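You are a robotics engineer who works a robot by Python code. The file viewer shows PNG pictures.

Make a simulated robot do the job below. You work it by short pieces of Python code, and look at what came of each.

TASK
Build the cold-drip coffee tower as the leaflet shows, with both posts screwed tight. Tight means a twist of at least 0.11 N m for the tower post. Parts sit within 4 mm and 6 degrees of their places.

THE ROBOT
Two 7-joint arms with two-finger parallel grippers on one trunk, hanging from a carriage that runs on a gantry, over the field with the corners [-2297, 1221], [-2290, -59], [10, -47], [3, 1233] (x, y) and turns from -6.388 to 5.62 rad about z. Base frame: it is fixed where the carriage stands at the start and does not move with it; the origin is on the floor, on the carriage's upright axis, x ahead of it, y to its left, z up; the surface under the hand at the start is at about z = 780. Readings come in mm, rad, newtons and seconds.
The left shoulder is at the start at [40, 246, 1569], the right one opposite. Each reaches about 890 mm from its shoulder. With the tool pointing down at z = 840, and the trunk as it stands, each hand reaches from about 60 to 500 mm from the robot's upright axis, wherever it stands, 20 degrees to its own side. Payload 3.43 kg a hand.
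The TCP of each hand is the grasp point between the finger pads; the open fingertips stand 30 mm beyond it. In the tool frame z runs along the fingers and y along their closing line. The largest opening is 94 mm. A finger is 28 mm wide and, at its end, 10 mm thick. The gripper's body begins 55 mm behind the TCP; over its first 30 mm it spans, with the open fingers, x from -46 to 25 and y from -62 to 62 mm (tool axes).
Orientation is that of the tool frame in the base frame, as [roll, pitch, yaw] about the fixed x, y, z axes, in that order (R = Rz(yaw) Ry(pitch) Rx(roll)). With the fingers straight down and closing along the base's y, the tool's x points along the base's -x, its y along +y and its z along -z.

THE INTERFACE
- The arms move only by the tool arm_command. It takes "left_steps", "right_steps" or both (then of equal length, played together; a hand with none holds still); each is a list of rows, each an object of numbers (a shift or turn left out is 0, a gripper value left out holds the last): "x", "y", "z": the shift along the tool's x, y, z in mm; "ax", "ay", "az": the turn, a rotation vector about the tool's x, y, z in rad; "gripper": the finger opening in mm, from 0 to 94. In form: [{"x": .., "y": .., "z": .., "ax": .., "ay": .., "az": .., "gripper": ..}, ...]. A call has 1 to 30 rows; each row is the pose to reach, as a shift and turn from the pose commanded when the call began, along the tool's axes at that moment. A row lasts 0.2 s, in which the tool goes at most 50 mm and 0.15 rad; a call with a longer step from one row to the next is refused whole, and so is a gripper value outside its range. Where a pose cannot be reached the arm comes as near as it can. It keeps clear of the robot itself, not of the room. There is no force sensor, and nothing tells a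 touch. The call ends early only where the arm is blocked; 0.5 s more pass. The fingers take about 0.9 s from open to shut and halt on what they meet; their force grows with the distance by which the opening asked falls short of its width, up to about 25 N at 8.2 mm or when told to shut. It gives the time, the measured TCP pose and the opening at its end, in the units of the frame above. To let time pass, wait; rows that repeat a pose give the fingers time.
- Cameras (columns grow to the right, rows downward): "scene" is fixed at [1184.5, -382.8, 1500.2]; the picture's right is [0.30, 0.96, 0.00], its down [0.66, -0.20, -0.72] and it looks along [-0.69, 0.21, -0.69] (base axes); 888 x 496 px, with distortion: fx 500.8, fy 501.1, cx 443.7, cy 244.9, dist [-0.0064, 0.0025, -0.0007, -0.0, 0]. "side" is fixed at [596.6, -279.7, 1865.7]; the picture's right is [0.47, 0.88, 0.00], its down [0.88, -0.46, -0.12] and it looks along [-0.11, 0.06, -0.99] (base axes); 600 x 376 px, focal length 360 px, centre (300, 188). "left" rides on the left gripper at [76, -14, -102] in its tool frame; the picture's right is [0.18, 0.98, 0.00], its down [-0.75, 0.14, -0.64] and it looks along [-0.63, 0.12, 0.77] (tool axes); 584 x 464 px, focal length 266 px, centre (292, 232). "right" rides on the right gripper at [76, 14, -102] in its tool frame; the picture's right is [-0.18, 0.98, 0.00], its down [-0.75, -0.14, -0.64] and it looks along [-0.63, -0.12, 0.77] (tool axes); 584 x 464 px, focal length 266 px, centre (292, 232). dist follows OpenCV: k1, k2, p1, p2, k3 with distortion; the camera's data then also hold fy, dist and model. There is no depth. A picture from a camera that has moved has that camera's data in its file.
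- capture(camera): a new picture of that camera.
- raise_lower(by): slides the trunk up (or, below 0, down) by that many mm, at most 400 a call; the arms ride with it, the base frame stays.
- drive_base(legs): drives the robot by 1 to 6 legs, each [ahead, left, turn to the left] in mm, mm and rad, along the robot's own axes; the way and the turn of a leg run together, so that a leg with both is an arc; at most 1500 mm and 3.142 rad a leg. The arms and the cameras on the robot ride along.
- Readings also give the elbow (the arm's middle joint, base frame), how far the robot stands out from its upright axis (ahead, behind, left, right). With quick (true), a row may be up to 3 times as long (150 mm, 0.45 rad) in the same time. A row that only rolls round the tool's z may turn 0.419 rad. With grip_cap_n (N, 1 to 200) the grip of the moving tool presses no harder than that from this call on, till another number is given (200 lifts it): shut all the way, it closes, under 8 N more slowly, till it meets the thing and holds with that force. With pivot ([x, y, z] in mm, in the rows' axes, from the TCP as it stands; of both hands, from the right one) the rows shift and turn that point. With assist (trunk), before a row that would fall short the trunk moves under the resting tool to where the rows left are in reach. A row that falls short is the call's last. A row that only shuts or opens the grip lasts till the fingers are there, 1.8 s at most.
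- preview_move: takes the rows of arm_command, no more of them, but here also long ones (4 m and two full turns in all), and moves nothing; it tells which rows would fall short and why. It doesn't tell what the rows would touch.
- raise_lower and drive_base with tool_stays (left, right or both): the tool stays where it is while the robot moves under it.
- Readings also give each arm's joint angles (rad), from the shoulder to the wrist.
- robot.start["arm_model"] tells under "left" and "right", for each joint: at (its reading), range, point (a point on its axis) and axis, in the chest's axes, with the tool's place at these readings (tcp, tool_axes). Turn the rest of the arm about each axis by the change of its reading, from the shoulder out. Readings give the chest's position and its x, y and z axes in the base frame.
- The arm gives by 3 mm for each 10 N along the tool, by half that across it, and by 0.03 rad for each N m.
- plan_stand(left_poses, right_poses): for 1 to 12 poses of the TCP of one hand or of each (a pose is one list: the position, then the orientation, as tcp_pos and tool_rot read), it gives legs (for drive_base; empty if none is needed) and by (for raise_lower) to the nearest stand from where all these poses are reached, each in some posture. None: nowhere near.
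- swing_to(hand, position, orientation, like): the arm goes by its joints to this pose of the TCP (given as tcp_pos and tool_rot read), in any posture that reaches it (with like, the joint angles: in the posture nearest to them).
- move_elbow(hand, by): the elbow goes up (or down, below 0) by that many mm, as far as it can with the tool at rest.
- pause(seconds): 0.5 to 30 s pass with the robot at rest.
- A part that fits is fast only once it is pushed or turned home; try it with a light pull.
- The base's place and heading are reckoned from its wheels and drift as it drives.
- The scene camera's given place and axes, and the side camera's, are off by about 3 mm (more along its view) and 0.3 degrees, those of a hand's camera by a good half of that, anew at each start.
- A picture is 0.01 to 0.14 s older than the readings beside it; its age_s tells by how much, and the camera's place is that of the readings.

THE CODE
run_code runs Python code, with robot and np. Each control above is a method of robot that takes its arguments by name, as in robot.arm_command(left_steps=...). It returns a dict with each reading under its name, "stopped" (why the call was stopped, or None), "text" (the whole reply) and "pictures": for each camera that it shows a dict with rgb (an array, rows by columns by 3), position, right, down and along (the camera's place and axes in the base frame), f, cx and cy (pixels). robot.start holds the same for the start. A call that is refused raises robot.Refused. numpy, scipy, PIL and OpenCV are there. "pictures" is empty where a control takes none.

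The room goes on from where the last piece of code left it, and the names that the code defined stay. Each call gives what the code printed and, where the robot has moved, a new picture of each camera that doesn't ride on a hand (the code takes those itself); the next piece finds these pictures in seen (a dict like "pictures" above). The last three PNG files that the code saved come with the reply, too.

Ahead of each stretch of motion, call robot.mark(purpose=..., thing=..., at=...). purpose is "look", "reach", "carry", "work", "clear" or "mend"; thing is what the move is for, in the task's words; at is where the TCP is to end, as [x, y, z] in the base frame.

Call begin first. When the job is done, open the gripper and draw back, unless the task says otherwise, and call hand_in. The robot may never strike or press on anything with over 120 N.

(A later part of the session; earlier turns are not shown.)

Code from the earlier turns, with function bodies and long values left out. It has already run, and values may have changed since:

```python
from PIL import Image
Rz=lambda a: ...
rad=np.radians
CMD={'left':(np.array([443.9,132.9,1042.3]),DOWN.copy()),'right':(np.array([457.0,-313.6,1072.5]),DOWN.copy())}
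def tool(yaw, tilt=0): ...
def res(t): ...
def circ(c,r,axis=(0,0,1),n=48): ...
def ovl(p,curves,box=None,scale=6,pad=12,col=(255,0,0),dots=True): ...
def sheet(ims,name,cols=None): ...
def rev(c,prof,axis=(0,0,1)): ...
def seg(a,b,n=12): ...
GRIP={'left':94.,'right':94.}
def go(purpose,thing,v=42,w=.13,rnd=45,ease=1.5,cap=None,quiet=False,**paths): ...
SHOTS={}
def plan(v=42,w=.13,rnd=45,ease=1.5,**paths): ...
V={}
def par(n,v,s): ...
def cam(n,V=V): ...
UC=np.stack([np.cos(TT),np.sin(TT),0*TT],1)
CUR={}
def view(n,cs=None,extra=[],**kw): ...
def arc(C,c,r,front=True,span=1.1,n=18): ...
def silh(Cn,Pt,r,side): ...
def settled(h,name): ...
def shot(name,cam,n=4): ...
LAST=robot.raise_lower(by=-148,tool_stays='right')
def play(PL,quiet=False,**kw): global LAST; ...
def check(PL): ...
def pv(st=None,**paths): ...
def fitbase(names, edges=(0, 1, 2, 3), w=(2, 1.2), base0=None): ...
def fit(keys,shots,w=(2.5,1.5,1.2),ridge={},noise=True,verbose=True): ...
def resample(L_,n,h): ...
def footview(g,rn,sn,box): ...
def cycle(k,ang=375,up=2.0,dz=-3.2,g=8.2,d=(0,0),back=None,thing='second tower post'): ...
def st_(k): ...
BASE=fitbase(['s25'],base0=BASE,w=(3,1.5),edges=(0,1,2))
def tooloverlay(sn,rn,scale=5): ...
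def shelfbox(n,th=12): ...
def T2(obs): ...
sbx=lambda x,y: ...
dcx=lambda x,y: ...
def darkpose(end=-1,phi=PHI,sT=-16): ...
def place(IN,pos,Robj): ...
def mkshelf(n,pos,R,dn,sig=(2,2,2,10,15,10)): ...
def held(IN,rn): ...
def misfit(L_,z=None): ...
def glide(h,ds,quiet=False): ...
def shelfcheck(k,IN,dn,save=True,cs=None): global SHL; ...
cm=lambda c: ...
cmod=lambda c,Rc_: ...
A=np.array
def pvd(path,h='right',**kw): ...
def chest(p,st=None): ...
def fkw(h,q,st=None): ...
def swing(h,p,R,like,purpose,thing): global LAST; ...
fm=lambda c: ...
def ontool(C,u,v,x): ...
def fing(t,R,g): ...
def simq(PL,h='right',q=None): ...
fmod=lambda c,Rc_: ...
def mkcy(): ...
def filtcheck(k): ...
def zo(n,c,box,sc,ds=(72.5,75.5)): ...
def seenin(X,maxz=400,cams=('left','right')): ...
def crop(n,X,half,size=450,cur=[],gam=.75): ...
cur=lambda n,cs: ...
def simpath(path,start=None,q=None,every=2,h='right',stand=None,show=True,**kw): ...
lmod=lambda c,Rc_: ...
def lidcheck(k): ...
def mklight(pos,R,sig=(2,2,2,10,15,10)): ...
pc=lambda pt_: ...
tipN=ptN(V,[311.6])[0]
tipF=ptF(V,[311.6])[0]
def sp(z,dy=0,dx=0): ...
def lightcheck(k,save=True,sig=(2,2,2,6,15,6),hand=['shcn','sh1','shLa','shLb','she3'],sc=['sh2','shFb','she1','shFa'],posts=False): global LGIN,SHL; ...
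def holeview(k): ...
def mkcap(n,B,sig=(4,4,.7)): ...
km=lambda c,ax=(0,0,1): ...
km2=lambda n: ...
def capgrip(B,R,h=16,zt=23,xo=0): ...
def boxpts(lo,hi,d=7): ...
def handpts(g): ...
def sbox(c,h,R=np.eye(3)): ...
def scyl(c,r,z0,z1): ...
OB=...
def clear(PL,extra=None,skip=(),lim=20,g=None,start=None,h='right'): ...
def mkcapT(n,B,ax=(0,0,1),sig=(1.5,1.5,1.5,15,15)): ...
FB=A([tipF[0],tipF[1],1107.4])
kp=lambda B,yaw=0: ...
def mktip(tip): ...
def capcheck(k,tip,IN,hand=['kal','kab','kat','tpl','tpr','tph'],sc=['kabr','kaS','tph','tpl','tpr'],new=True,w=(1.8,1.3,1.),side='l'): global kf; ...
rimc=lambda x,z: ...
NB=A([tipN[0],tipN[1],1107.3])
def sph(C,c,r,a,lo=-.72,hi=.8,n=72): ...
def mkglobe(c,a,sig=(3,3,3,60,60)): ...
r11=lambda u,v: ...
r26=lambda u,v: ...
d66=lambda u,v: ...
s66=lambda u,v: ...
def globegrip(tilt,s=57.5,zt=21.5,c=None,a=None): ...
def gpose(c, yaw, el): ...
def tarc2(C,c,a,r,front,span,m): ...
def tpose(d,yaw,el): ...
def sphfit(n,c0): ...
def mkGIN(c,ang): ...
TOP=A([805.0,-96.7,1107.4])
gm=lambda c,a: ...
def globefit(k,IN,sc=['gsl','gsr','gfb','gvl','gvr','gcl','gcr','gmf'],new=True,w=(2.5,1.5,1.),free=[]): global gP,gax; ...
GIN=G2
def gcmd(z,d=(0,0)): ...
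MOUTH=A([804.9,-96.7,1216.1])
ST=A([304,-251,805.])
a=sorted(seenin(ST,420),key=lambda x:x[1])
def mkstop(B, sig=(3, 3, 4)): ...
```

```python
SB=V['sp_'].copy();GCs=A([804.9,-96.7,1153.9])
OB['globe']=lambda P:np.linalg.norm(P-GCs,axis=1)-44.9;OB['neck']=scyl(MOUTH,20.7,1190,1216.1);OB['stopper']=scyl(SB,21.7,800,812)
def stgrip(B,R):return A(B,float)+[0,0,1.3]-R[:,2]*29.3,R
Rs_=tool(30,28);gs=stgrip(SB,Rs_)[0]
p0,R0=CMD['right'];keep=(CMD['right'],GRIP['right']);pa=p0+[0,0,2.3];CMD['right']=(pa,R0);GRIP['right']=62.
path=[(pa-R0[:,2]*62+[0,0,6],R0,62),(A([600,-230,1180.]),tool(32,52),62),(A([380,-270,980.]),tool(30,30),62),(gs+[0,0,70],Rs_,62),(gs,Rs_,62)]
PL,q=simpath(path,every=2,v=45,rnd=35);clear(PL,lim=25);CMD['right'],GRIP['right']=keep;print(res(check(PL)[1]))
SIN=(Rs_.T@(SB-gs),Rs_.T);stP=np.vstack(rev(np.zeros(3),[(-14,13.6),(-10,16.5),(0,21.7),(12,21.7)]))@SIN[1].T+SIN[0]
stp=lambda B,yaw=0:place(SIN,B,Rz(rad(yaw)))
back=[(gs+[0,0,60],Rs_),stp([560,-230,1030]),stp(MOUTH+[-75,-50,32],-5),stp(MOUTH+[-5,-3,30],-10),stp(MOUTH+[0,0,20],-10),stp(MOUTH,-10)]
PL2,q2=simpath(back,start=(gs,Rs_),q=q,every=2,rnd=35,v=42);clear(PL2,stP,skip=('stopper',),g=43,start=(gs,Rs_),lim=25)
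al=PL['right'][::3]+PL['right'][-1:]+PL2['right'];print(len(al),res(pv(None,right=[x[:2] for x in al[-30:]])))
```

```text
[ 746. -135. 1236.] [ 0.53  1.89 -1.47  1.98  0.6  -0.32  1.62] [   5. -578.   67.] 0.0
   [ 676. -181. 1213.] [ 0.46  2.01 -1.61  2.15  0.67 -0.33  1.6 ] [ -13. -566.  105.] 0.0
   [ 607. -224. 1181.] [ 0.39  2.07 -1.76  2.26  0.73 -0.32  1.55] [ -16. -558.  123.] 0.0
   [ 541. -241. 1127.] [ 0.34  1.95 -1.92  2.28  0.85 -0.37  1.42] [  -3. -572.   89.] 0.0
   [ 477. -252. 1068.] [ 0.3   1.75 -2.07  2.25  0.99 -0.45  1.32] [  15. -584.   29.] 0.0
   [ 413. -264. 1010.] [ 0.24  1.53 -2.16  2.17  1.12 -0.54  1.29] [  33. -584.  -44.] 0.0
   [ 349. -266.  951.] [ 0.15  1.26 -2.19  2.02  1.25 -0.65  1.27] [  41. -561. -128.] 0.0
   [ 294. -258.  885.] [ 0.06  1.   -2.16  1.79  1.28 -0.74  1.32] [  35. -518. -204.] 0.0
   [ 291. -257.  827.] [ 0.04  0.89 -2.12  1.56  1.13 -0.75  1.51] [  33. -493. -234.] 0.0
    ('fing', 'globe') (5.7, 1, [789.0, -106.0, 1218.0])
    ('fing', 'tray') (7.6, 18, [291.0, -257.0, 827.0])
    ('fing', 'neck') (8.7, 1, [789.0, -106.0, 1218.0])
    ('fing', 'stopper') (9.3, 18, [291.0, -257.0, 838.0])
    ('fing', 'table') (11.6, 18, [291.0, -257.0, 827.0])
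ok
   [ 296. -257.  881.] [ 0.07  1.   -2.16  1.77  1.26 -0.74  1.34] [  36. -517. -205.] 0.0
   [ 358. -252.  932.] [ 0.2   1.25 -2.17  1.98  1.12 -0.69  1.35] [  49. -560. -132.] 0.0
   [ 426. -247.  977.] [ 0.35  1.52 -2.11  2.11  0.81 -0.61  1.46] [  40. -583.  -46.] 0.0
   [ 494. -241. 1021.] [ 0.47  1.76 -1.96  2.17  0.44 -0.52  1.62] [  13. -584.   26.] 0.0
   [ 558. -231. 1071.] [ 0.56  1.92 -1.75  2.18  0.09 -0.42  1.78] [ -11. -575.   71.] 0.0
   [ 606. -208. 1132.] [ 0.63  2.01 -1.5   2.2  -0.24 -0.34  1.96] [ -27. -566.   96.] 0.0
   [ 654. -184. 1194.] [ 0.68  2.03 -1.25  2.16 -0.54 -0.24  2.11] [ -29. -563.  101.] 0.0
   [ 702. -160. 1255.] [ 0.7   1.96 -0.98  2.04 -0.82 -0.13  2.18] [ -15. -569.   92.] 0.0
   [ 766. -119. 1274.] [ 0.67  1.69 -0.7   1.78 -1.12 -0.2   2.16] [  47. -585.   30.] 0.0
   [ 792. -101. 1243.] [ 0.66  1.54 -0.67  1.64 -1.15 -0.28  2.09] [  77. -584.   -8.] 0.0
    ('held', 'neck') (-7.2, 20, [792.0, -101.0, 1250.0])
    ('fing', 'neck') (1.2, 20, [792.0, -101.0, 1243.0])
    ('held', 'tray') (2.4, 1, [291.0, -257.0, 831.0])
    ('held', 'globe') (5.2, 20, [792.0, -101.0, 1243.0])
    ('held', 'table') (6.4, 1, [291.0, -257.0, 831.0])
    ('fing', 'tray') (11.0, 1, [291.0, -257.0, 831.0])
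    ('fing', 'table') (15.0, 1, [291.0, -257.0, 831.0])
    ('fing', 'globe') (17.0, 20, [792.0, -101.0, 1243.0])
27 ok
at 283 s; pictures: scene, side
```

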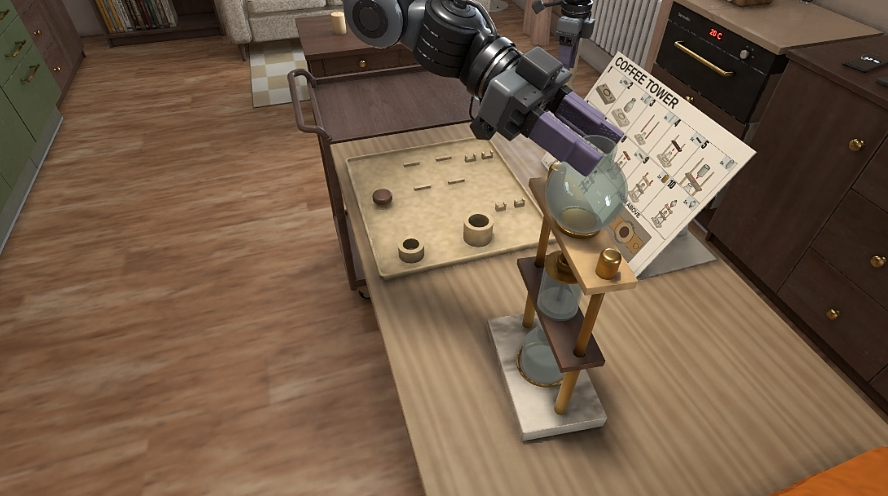

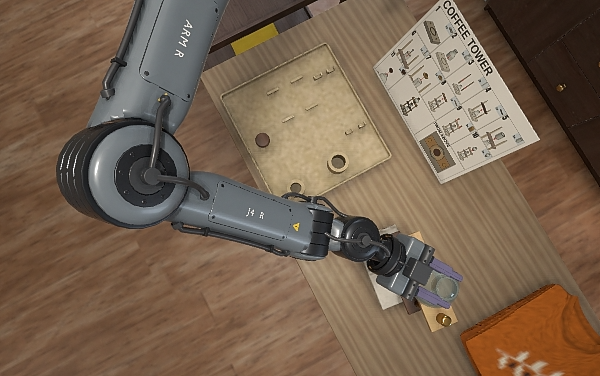

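```python
robot.mark(purpose='clear',thing='globe',at=[float(x) for x in pa-R0[:,2]*62])
play({'right':[(pa,R0,0.),(pa,R0,62.)]},True)
path=[(pa-R0[:,2]*62+[0,0,6],R0,62),(A([615,-225,1165.]),tool(32,48),62),(A([390,-268,970.]),tool(30,30),62),(gs+[0,0,70],Rs_,62),(gs,Rs_,62)]
PL=plan(v=45,rnd=35,right=path);clear(PL,lim=25)
go('reach','stopper',v=45,rnd=35,right=path)
t,R=settled('right','r93');shot('s93','scene');shot('d93','side')
par('nr93',np.zeros(6),[1.2,1.2,1.2,.5,.5,.5]);mkstop(SB,(.4,.4,.4));par('sd',V['sd'].copy(),[.15,.6,.5])
fit(['sp_','sd'],{'r93':['stb','stt','stl','str']},w=(4,2.5,1.2));t,R=cam('r93')['tcp'];print('in tool',R.T@(V['sp_']-t),'wanted',SIN[0],V['nr93'])
sheet([view('r93',['stb','stt','stl','str','stc'],box=(180,90,400,280),scale=4.2),crop('s93',GCs,90,800,[circ(MOUTH,20.6,n=24),arc(cam('s93'),TOP,26.8,True,1.4)])],'c.png')
```

```text
('fing', 'globe') (5.7, 1, [789.0, -106.0, 1218.0])
    ('fing', 'tray') (7.6, 18, [291.0, -257.0, 827.0])
    ('fing', 'neck') (8.7, 1, [789.0, -106.0, 1218.0])
    ('fing', 'stopper') (9.3, 18, [291.0, -257.0, 838.0])
    ('fing', 'table') (11.6, 18, [291.0, -257.0, 827.0])
right tcp [ 288.1 -258.5  827.8] err [-2.64 -1.29  0.62] rot [3. 0. 1.] grip 62.5 q [-0.07  0.91 -1.96  1.55  1.1  -0.68  1.46] chest 1495.4 t 287.9
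r93 tcp [ 288.28 -258.43  828.69] err [-2.45 -1.21  1.51] rot [ 3.52 -0.5   0.62]
{}
sp_ [ 302.55 -250.2   800.05] +- [0.38 0.38 0.38]
sd [21.71 12.4  13.58] +- [0.12 0.17 0.5 ]
in tool [-1.08  1.41 32.64] wanted [ 0.61  0.   30.45] [ 0.87 -1.24 -0.36 -0.02  0.03 -0.  ]
at 288 s; pictures: scene, side, c.png
```

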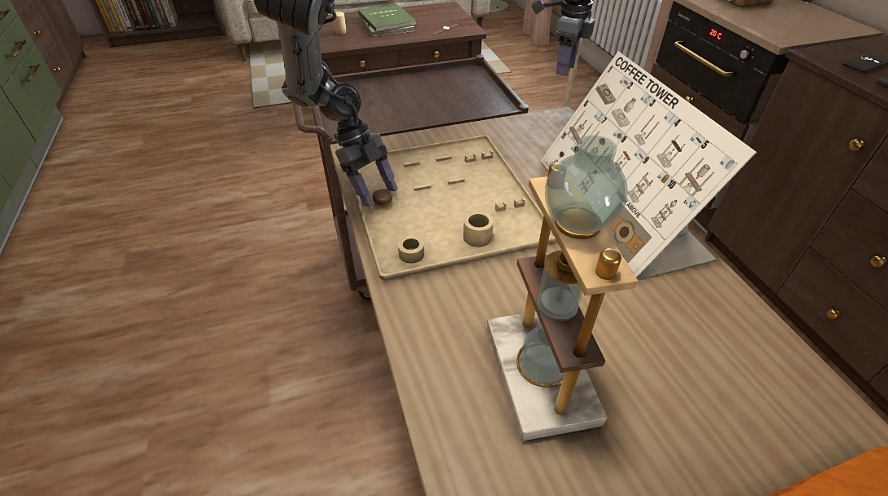

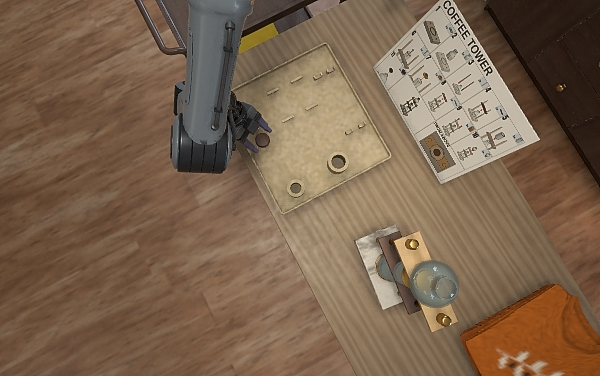

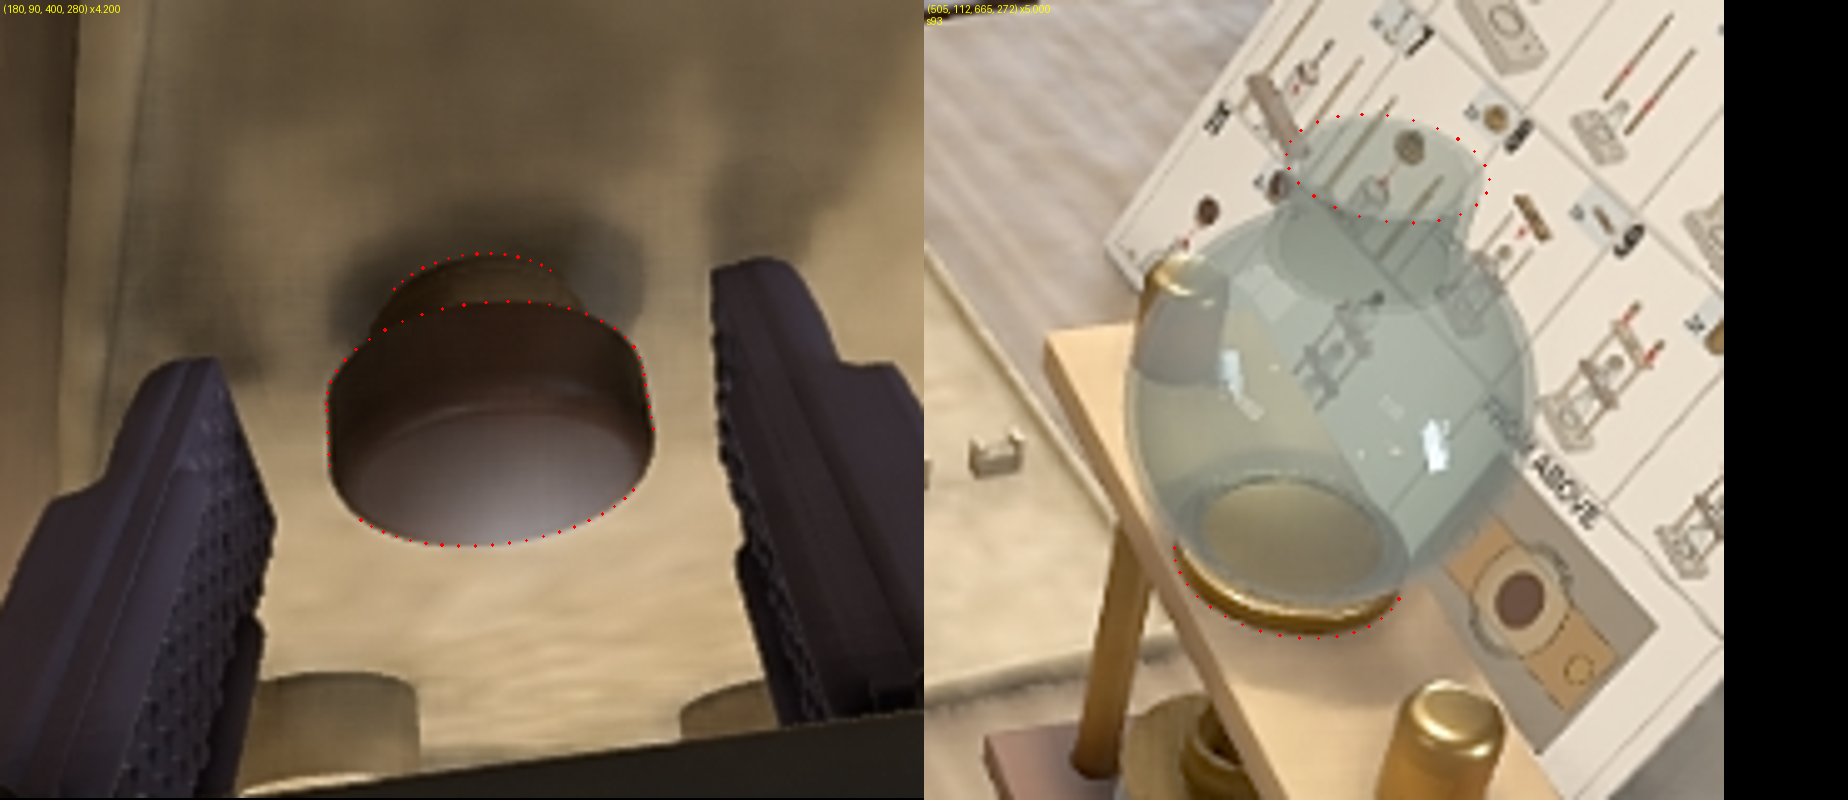

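```python
p0,R0=CMD['right'];p1=p0+R0@A([-1.3,1.0,1.8])
play({'right':[(p0+(p1-p0)*.6,R0,62.),(p1,R0,62.),(p1,R0,0.)]})
assert 39<LAST['right_gripper_width']<45
t,R=settled('right','r94');par('nr94',np.zeros(6),[1.2,1.2,1.2,.5,.5,.5]);mkstop(SB,(1,1,.4))
CUR['stb2']=(lambda V,C:arc(C,V['sp_'],V['sd'][0],True,1.1,20),['sp_','sd']);CUR['stt2']=(lambda V,C:arc(C,V['sp_']+[0,0,V['sd'][1]],V['sd'][0]-1.2,False,.9,16),['sp_','sd'])
fit(['sp_'],{'r94':['stb2','stt2','stc']},w=(4,2.5,1.2));t,R=cam('r94')['tcp'];SIN=(R.T@(V['sp_']-t),R.T);print(SIN[0])
im0=view('r94',['stb2','stt2','stc'],box=(180,90,400,280),scale=3)
stP=np.vstack(rev(np.zeros(3),[(-14,13.6),(-10,16.5),(0,21.7),(12,21.7)]))@SIN[1].T+SIN[0]
path=[(p1+[0,0,60],R0),stp([560,-230,1030]),stp(MOUTH+[-80,-52,34],-5),stp(MOUTH+[-5,-3,31],-10),stp(MOUTH+[0,1,21],-10)]
PL=plan(v=42,rnd=35,right=path);clear(PL,stP,skip=('stopper',),g=43,lim=25)
go('carry','stopper',v=42,rnd=35,right=path)
t,R=settled('right','r95');shot('s95','scene');shot('d95','side')
c,Rc_=held(SIN,'r95');sm_=lambda c,Rc_:[x[::2] for x in rev(c,[(-13.8,13.6),(0,21.7)],Rc_[:,2])]
sheet([ovl(cam('r95'),sm_(c,Rc_)+[circ(MOUTH,20.6)],box=(190,60,390,270),scale=4.2),crop('s95',MOUTH+[0,0,10],45,880,sm_(c,Rc_)+[circ(MOUTH,20.6)])],'c.png')
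```

```text
right tcp [ 291.1 -257.6  826.5] err [-0.86 -2.25  0.3 ] rot [ 1. -1.  0.] grip 42.2 q [-0.07  0.91 -1.95  1.56  1.09 -0.68  1.46] chest 1495.3 t 289.6
r94 tcp [ 291.74 -258.    826.79] err [-0.22 -2.65  0.59] rot [ 2.4  -0.98  0.82]
{}
sp_ [ 302.57 -250.79  799.58] +- [0.78 0.77 0.13]
[ 1.82  0.27 30.04]
    ('held', 'tray') (1.1, 1, [292.0, -255.0, 830.0])
    ('held', 'table') (5.1, 1, [292.0, -255.0, 830.0])
    ('held', 'neck') (7.0, 20, [793.0, -100.0, 1264.0])
    ('fing', 'tray') (9.9, 1, [292.0, -255.0, 830.0])
    ('fing', 'table') (13.9, 1, [292.0, -255.0, 830.0])
    ('fing', 'neck') (15.9, 20, [793.0, -100.0, 1264.0])
right tcp [ 792.4 -102.1 1265.2] err [-0.82 -1.8   0.74] rot [2. 1. 2.] grip 42.2 q [ 0.33  1.53 -0.28  1.64 -1.2  -0.29  2.08] chest 1496.8 t 294.1
r95 tcp [ 793.11 -101.34 1264.81] err [-0.11 -1.05  0.35] rot [ 2.8  -0.64  0.86]
at 294 s; pictures: scene, side, c.png
```

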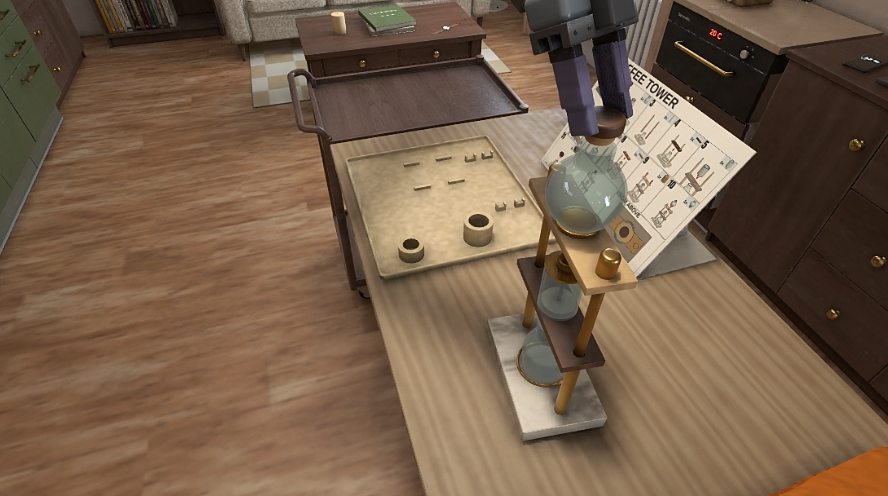

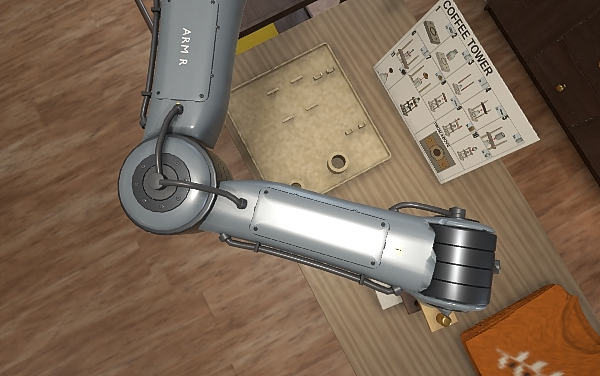

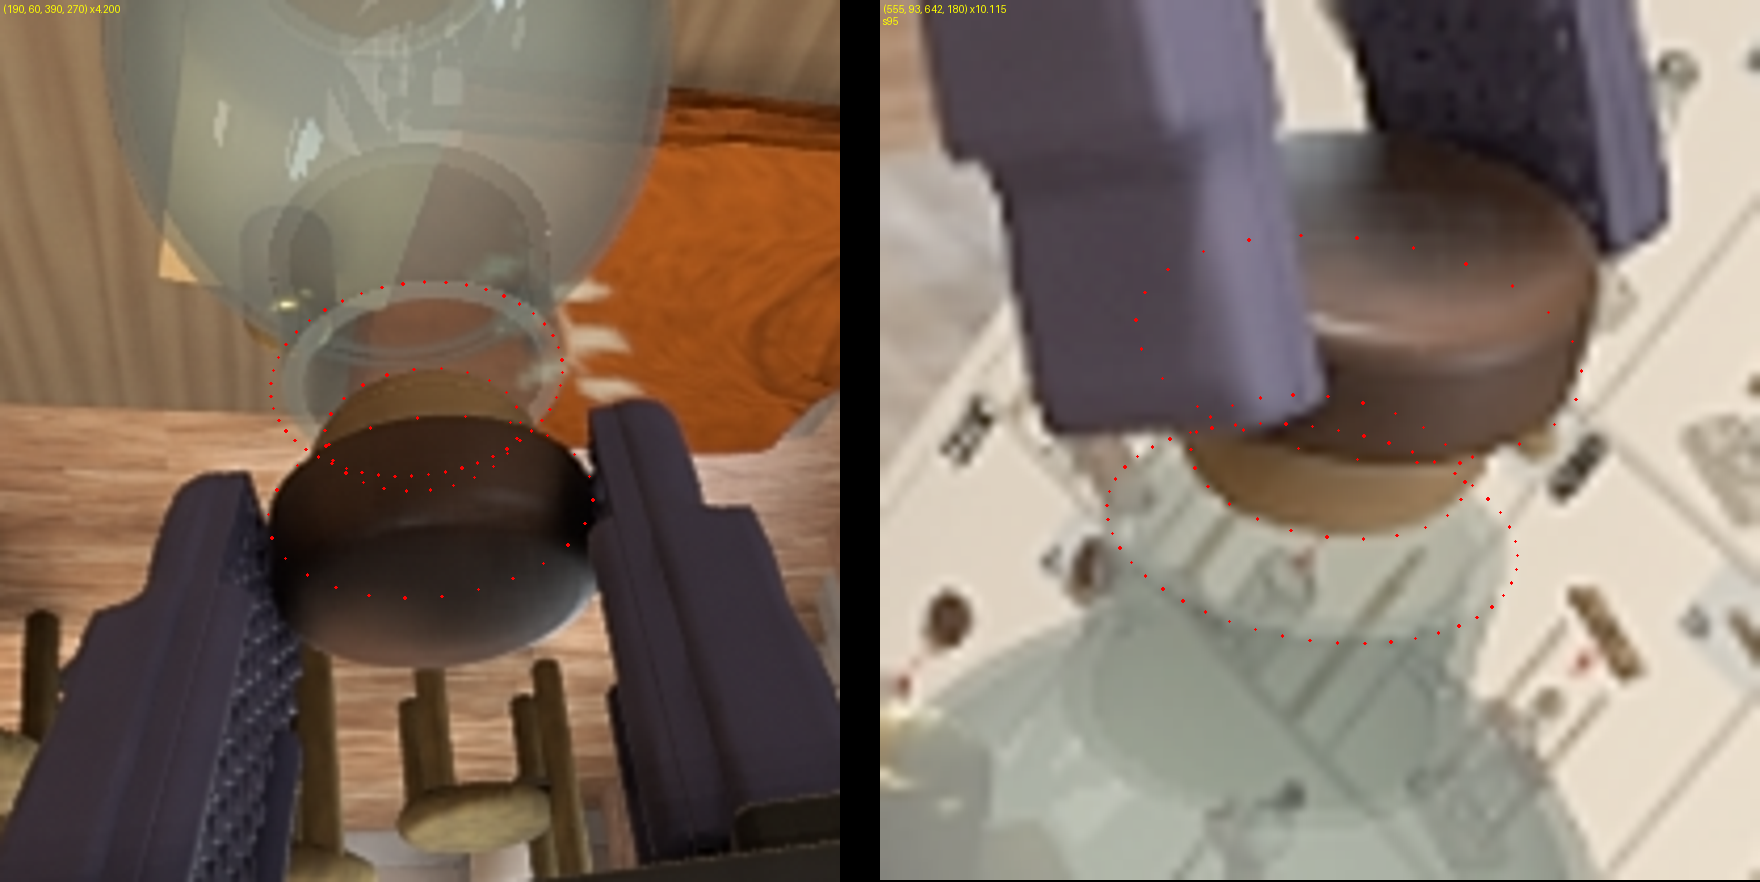

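```python
print(c-MOUTH)
robot.mark(purpose='work',thing='stopper',at=[793.,-100.,1241.])
glide('right',[(0,0,-3),(0,0,-7),(0,0,-11),(0,0,-15),(0,0,-18.5),(0,0,-21),(0,0,-22.8)])
t,R=settled('right','r96');shot('s96','scene')
c,Rc_=held(SIN,'r96');print(c-MOUTH)
sheet([ovl(cam('r96'),sm_(c,Rc_)[1:]+[circ(MOUTH,20.6)],box=(190,60,390,270),scale=4.2),crop('s96',MOUTH+[0,0,0],45,880,[circ(MOUTH,21.7,n=24)])],'c.png')
```

```text
[-0.09  0.04 21.37]
right tcp [ 794.3 -101.8 1243.4] err [ 1.08 -1.5   1.74] rot [ 3. -2.  1.] grip 42.2 q [ 0.29  1.54 -0.3   1.63 -1.13 -0.29  2.08] chest 1496.8 t 295.7
r96 tcp [ 794.4  -102.07 1243.38] err [ 1.18 -1.77  1.72] rot [ 3.39 -2.57  1.9 ]
[ 1.24 -0.66 -0.03]
at 296 s; pictures: scene, side, c.png
```

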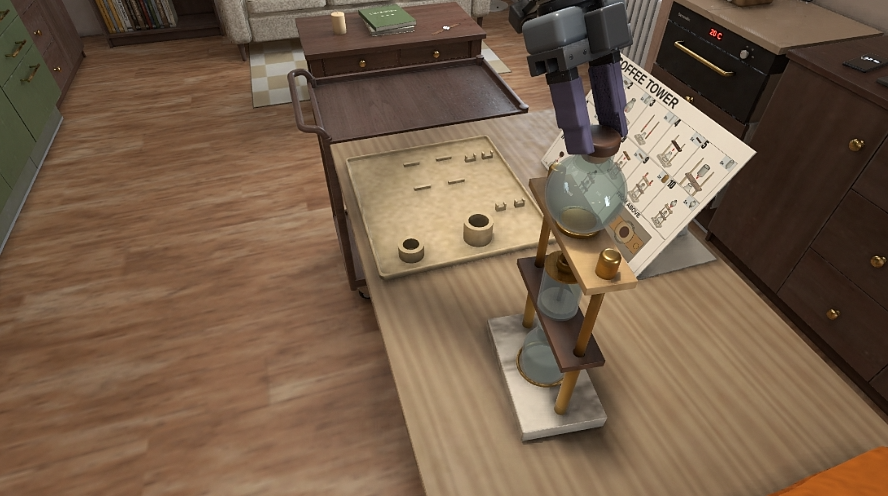

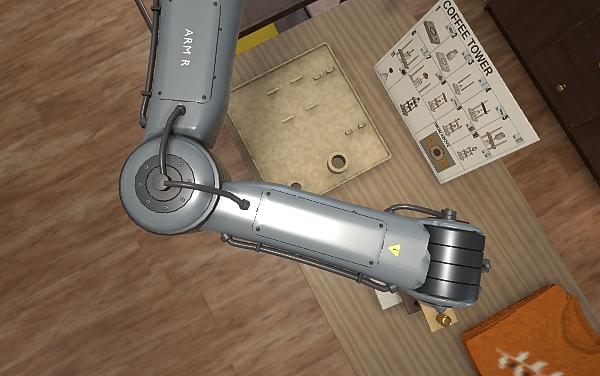

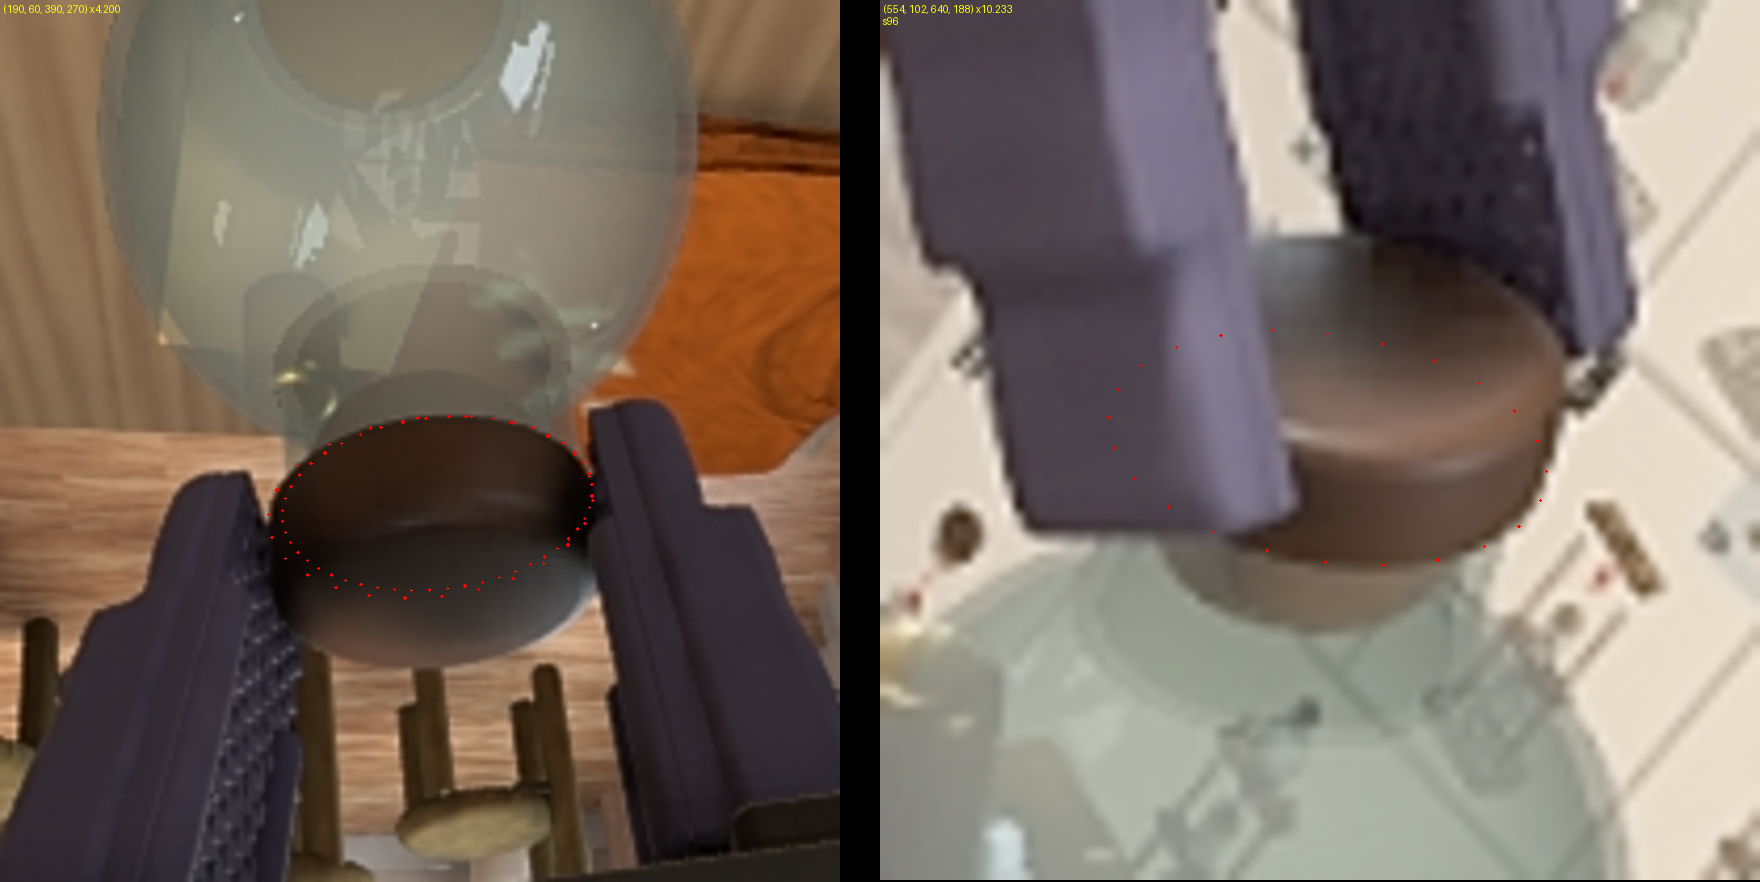

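```python
p0,R0=CMD['right'];pa=p0+[0,0,1.5]
END=A([570,-220,1170.])
robot.mark(purpose='clear',thing='stopper',at=[float(x) for x in END])
play({'right':[(pa,R0,0.),(pa,R0,64.)]},True)
OB['stopper']=scyl(MOUTH,21.7,1216,1229)
path=[(pa-R0[:,2]*48,R0,64),(A([690,-165,1265.]),tool(22,32),64),(END,tool(25,38),64)]
PL=plan(v=42,rnd=30,right=path);clear(PL,lim=20)
go('clear','stopper',v=42,rnd=30,right=path)
t,R=settled('right','r97');shot('s97','scene');shot('d97','side')
def big(n,box,sc):return Image.fromarray(SHOTS[n]['rgb']).crop(box).resize((int((box[2]-box[0])*sc),int((box[3]-box[1])*sc)),Image.BICUBIC)
sheet([big('s97',(470,115,670,450),3),big('r97',(150,0,450,300),3.35)],'c.png')
```

```text
('fing', 'stopper') (9.6, 1, [792.0, -101.0, 1246.0])
    ('fing', 'neck') (11.0, 1, [792.0, -101.0, 1246.0])
right tcp [ 570.9 -222.1 1171.1] err [ 0.9 -2.1  1.1] rot [-3. -2. -2.] grip 64.3 q [ 0.55  2.15 -1.68  2.38  0.19 -0.47  1.8 ] chest 1496.8 t 298.9
r97 tcp [ 571.71 -221.9  1170.55] err [ 1.71 -1.9   0.55] rot [-2.11 -1.65 -2.39]
at 299 s; pictures: scene, side
```

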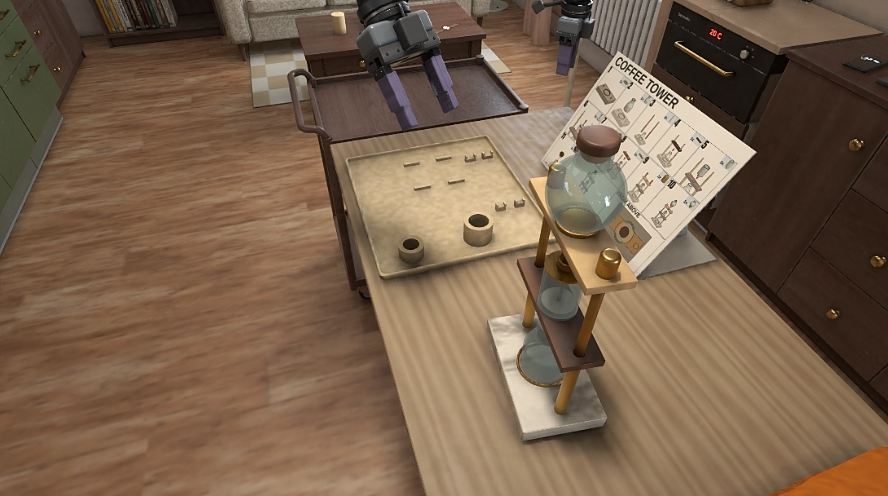

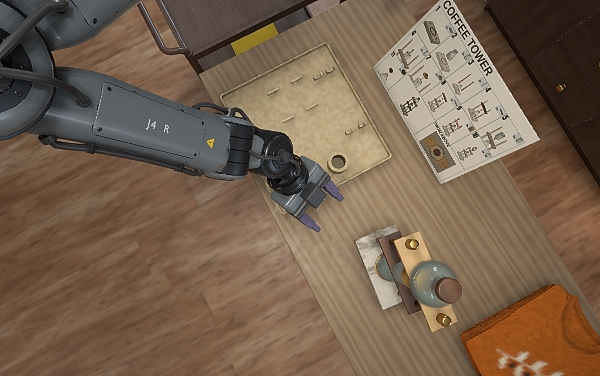

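```python
def asm(n):
    C=cam(n);f=lambda c,r:arc(C,A(c,float),r,True,1.5,14);ax=A([804.8,-96.7,0])
    return [f(ax+[0,0,1216.1],21.7),f(ax+[0,0,1107.4],26.8),f(ax+[0,0,1033.5],29.1),f(ax+[0,0,957],28.1),f(NB,10.9),f(FB,10.9),f(np.r_[tipN[:2],808.7],8.75),f(np.r_[tipF[:2],808.7],8.75),sph(C,GCs,44.87,None,n=30)]
sheet([ovl(cam('s97'),asm('s97'),box=(470,115,670,450),scale=2.9),ovl(cam('r97'),asm('r97'),box=(190,0,400,300),scale=3.2)],'a.png')
a=SHOTS['scene0']['rgb'].astype(float);b=SHOTS['s97']['rgb'].astype(float);c=SHOTS['side0']['rgb'].astype(float);d=SHOTS['d97']['rgb'].astype(float)
df=lambda a,b:Image.fromarray(np.clip(abs(a-b*a.mean()/b.mean())*3,0,255).astype(np.uint8))
sheet([Image.fromarray(SHOTS['scene0']['rgb']),df(a,b),Image.fromarray(SHOTS['side0']['rgb']),df(c,d)],'b.png',2)
sheet([big('r87',(430,60,584,230),5),big('r88',(240,0,584,260),3.2)],'c.png') if False else sheet([big('r87',(440,70,584,230),5.5)],'c.png')
print(fitbase(['s97'],base0=BASE,edges=(0,1,2)),BASE)
```

```text
[ 804.22  -96.55  808.73 -108.27] [ 804.86  -96.58  808.73 -112.84]
at 299 s; pictures: a.png, b.png, c.png
```

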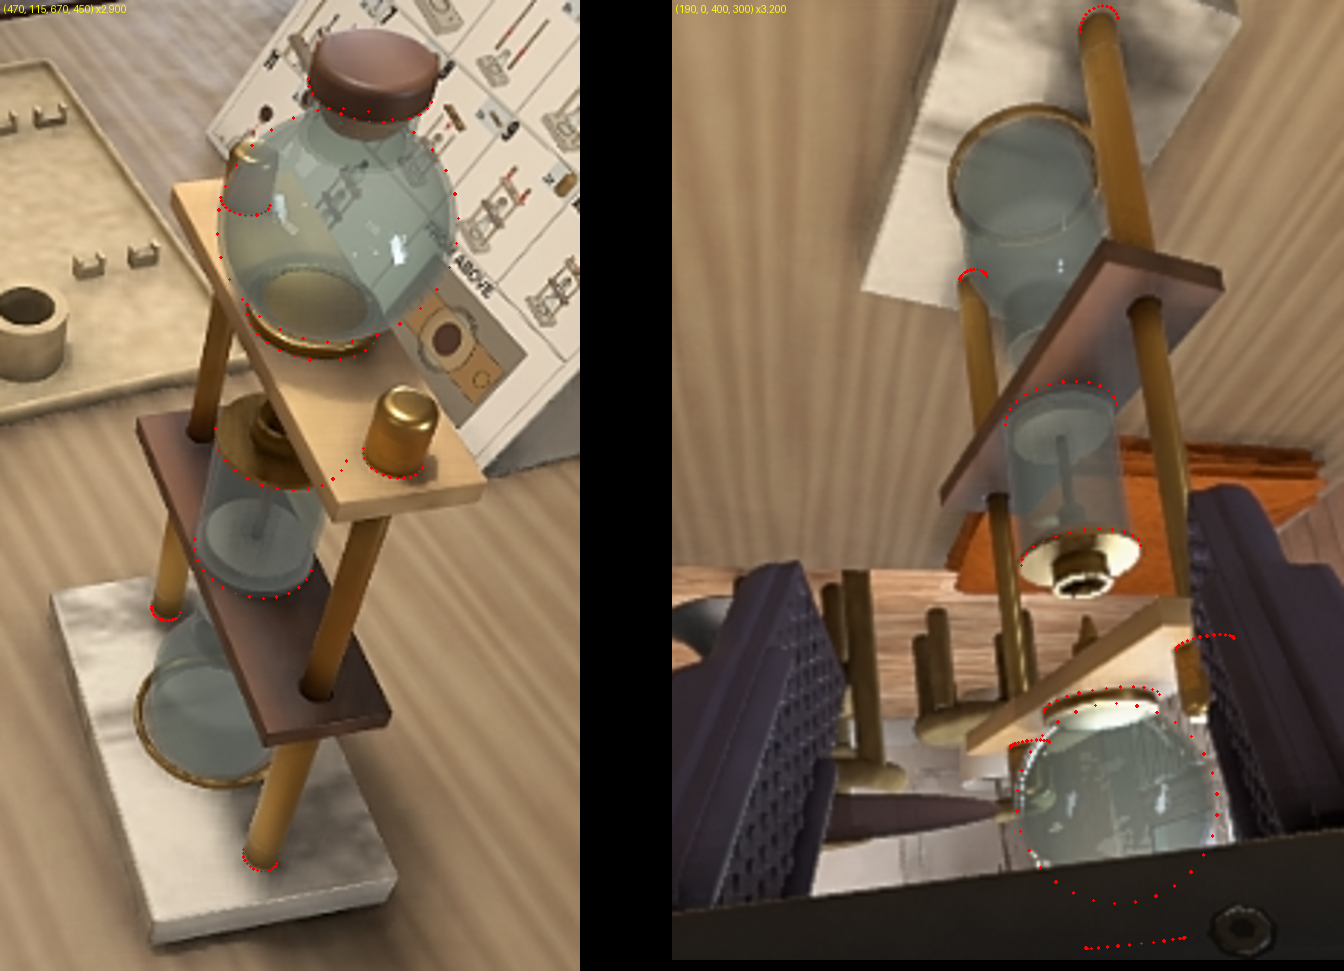

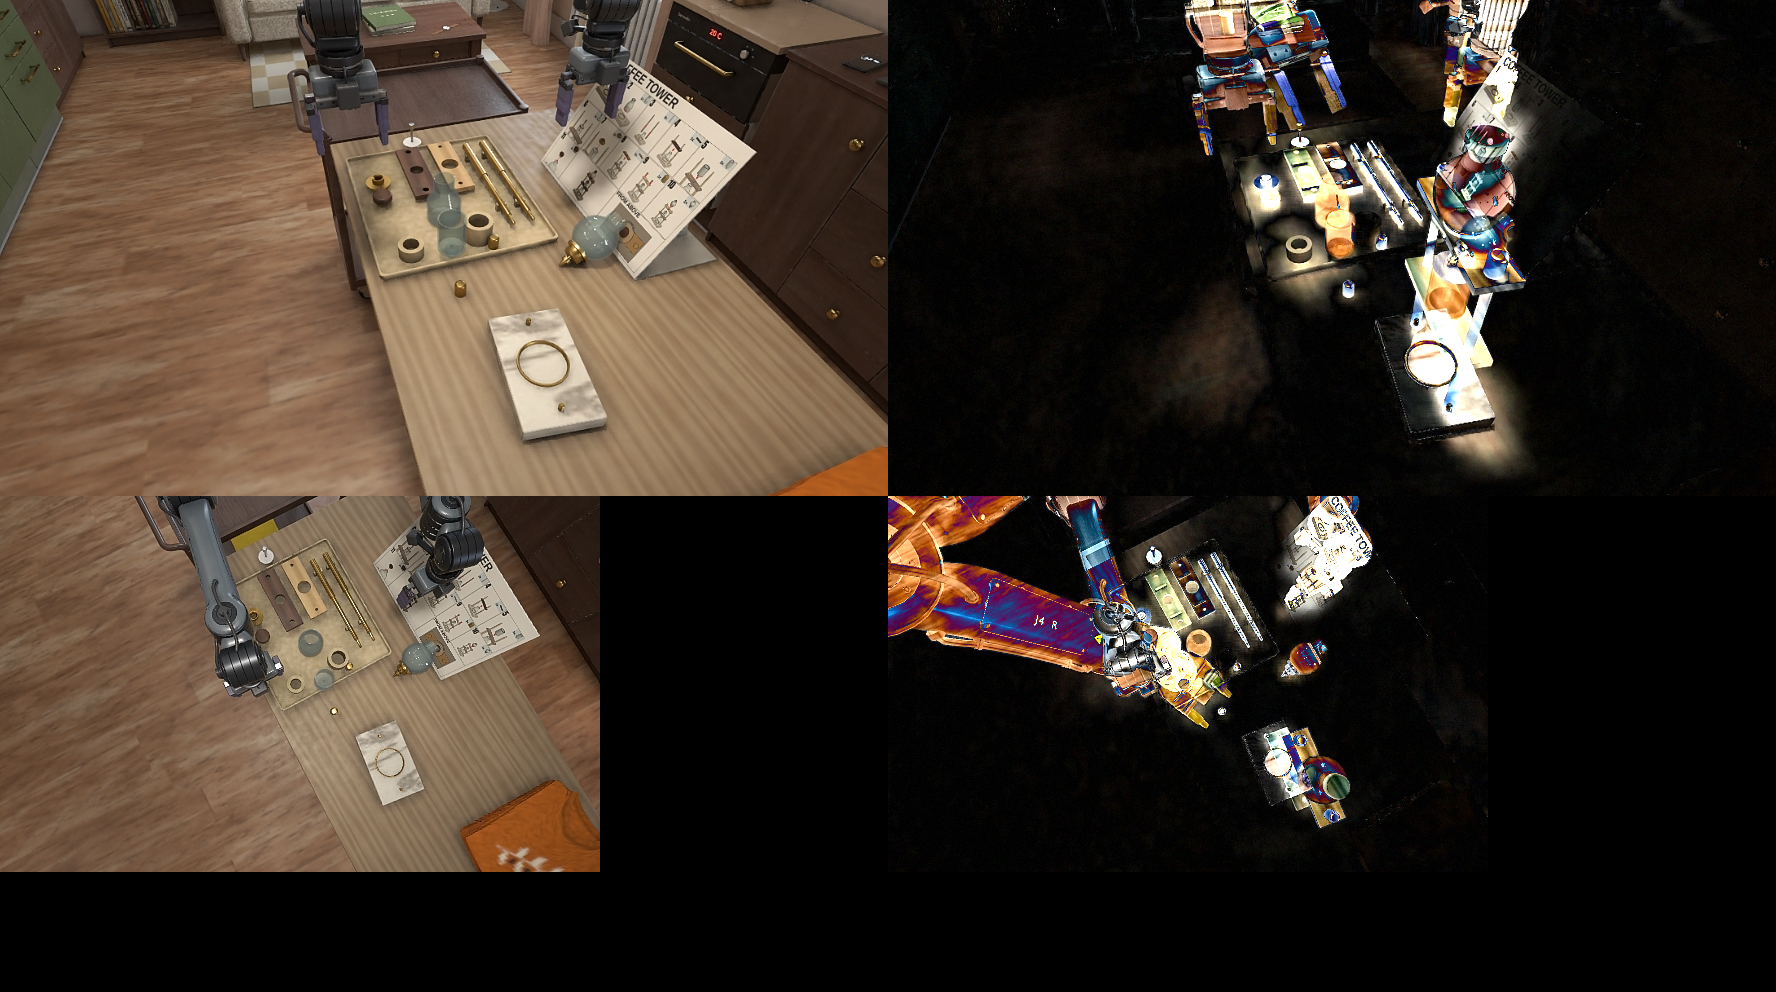

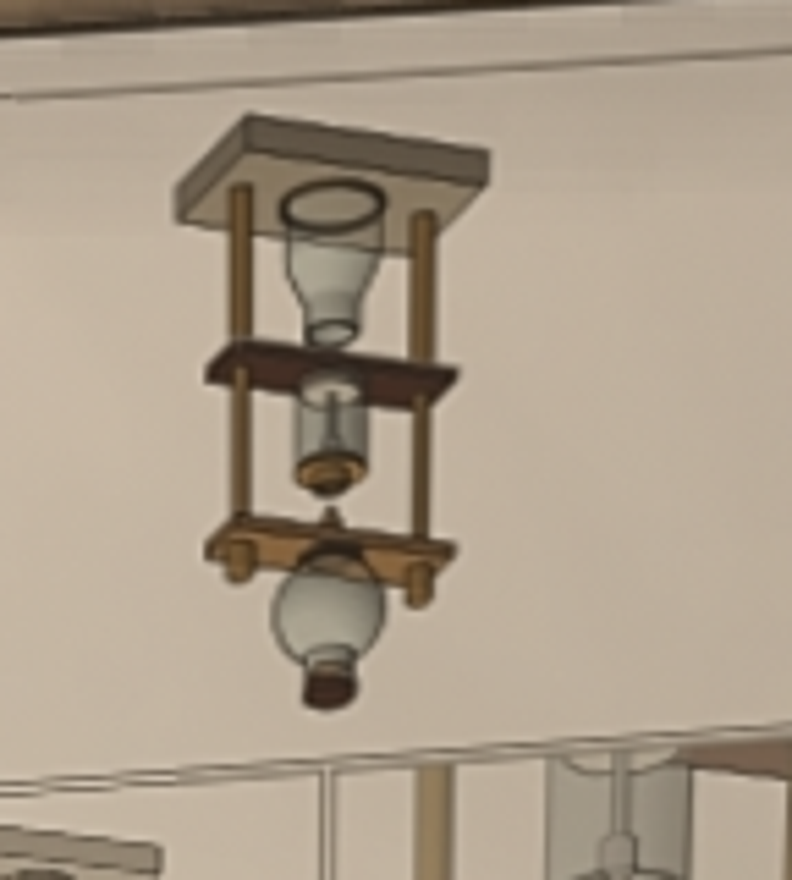

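Request:
hand_in()

```text
Handed in.
```

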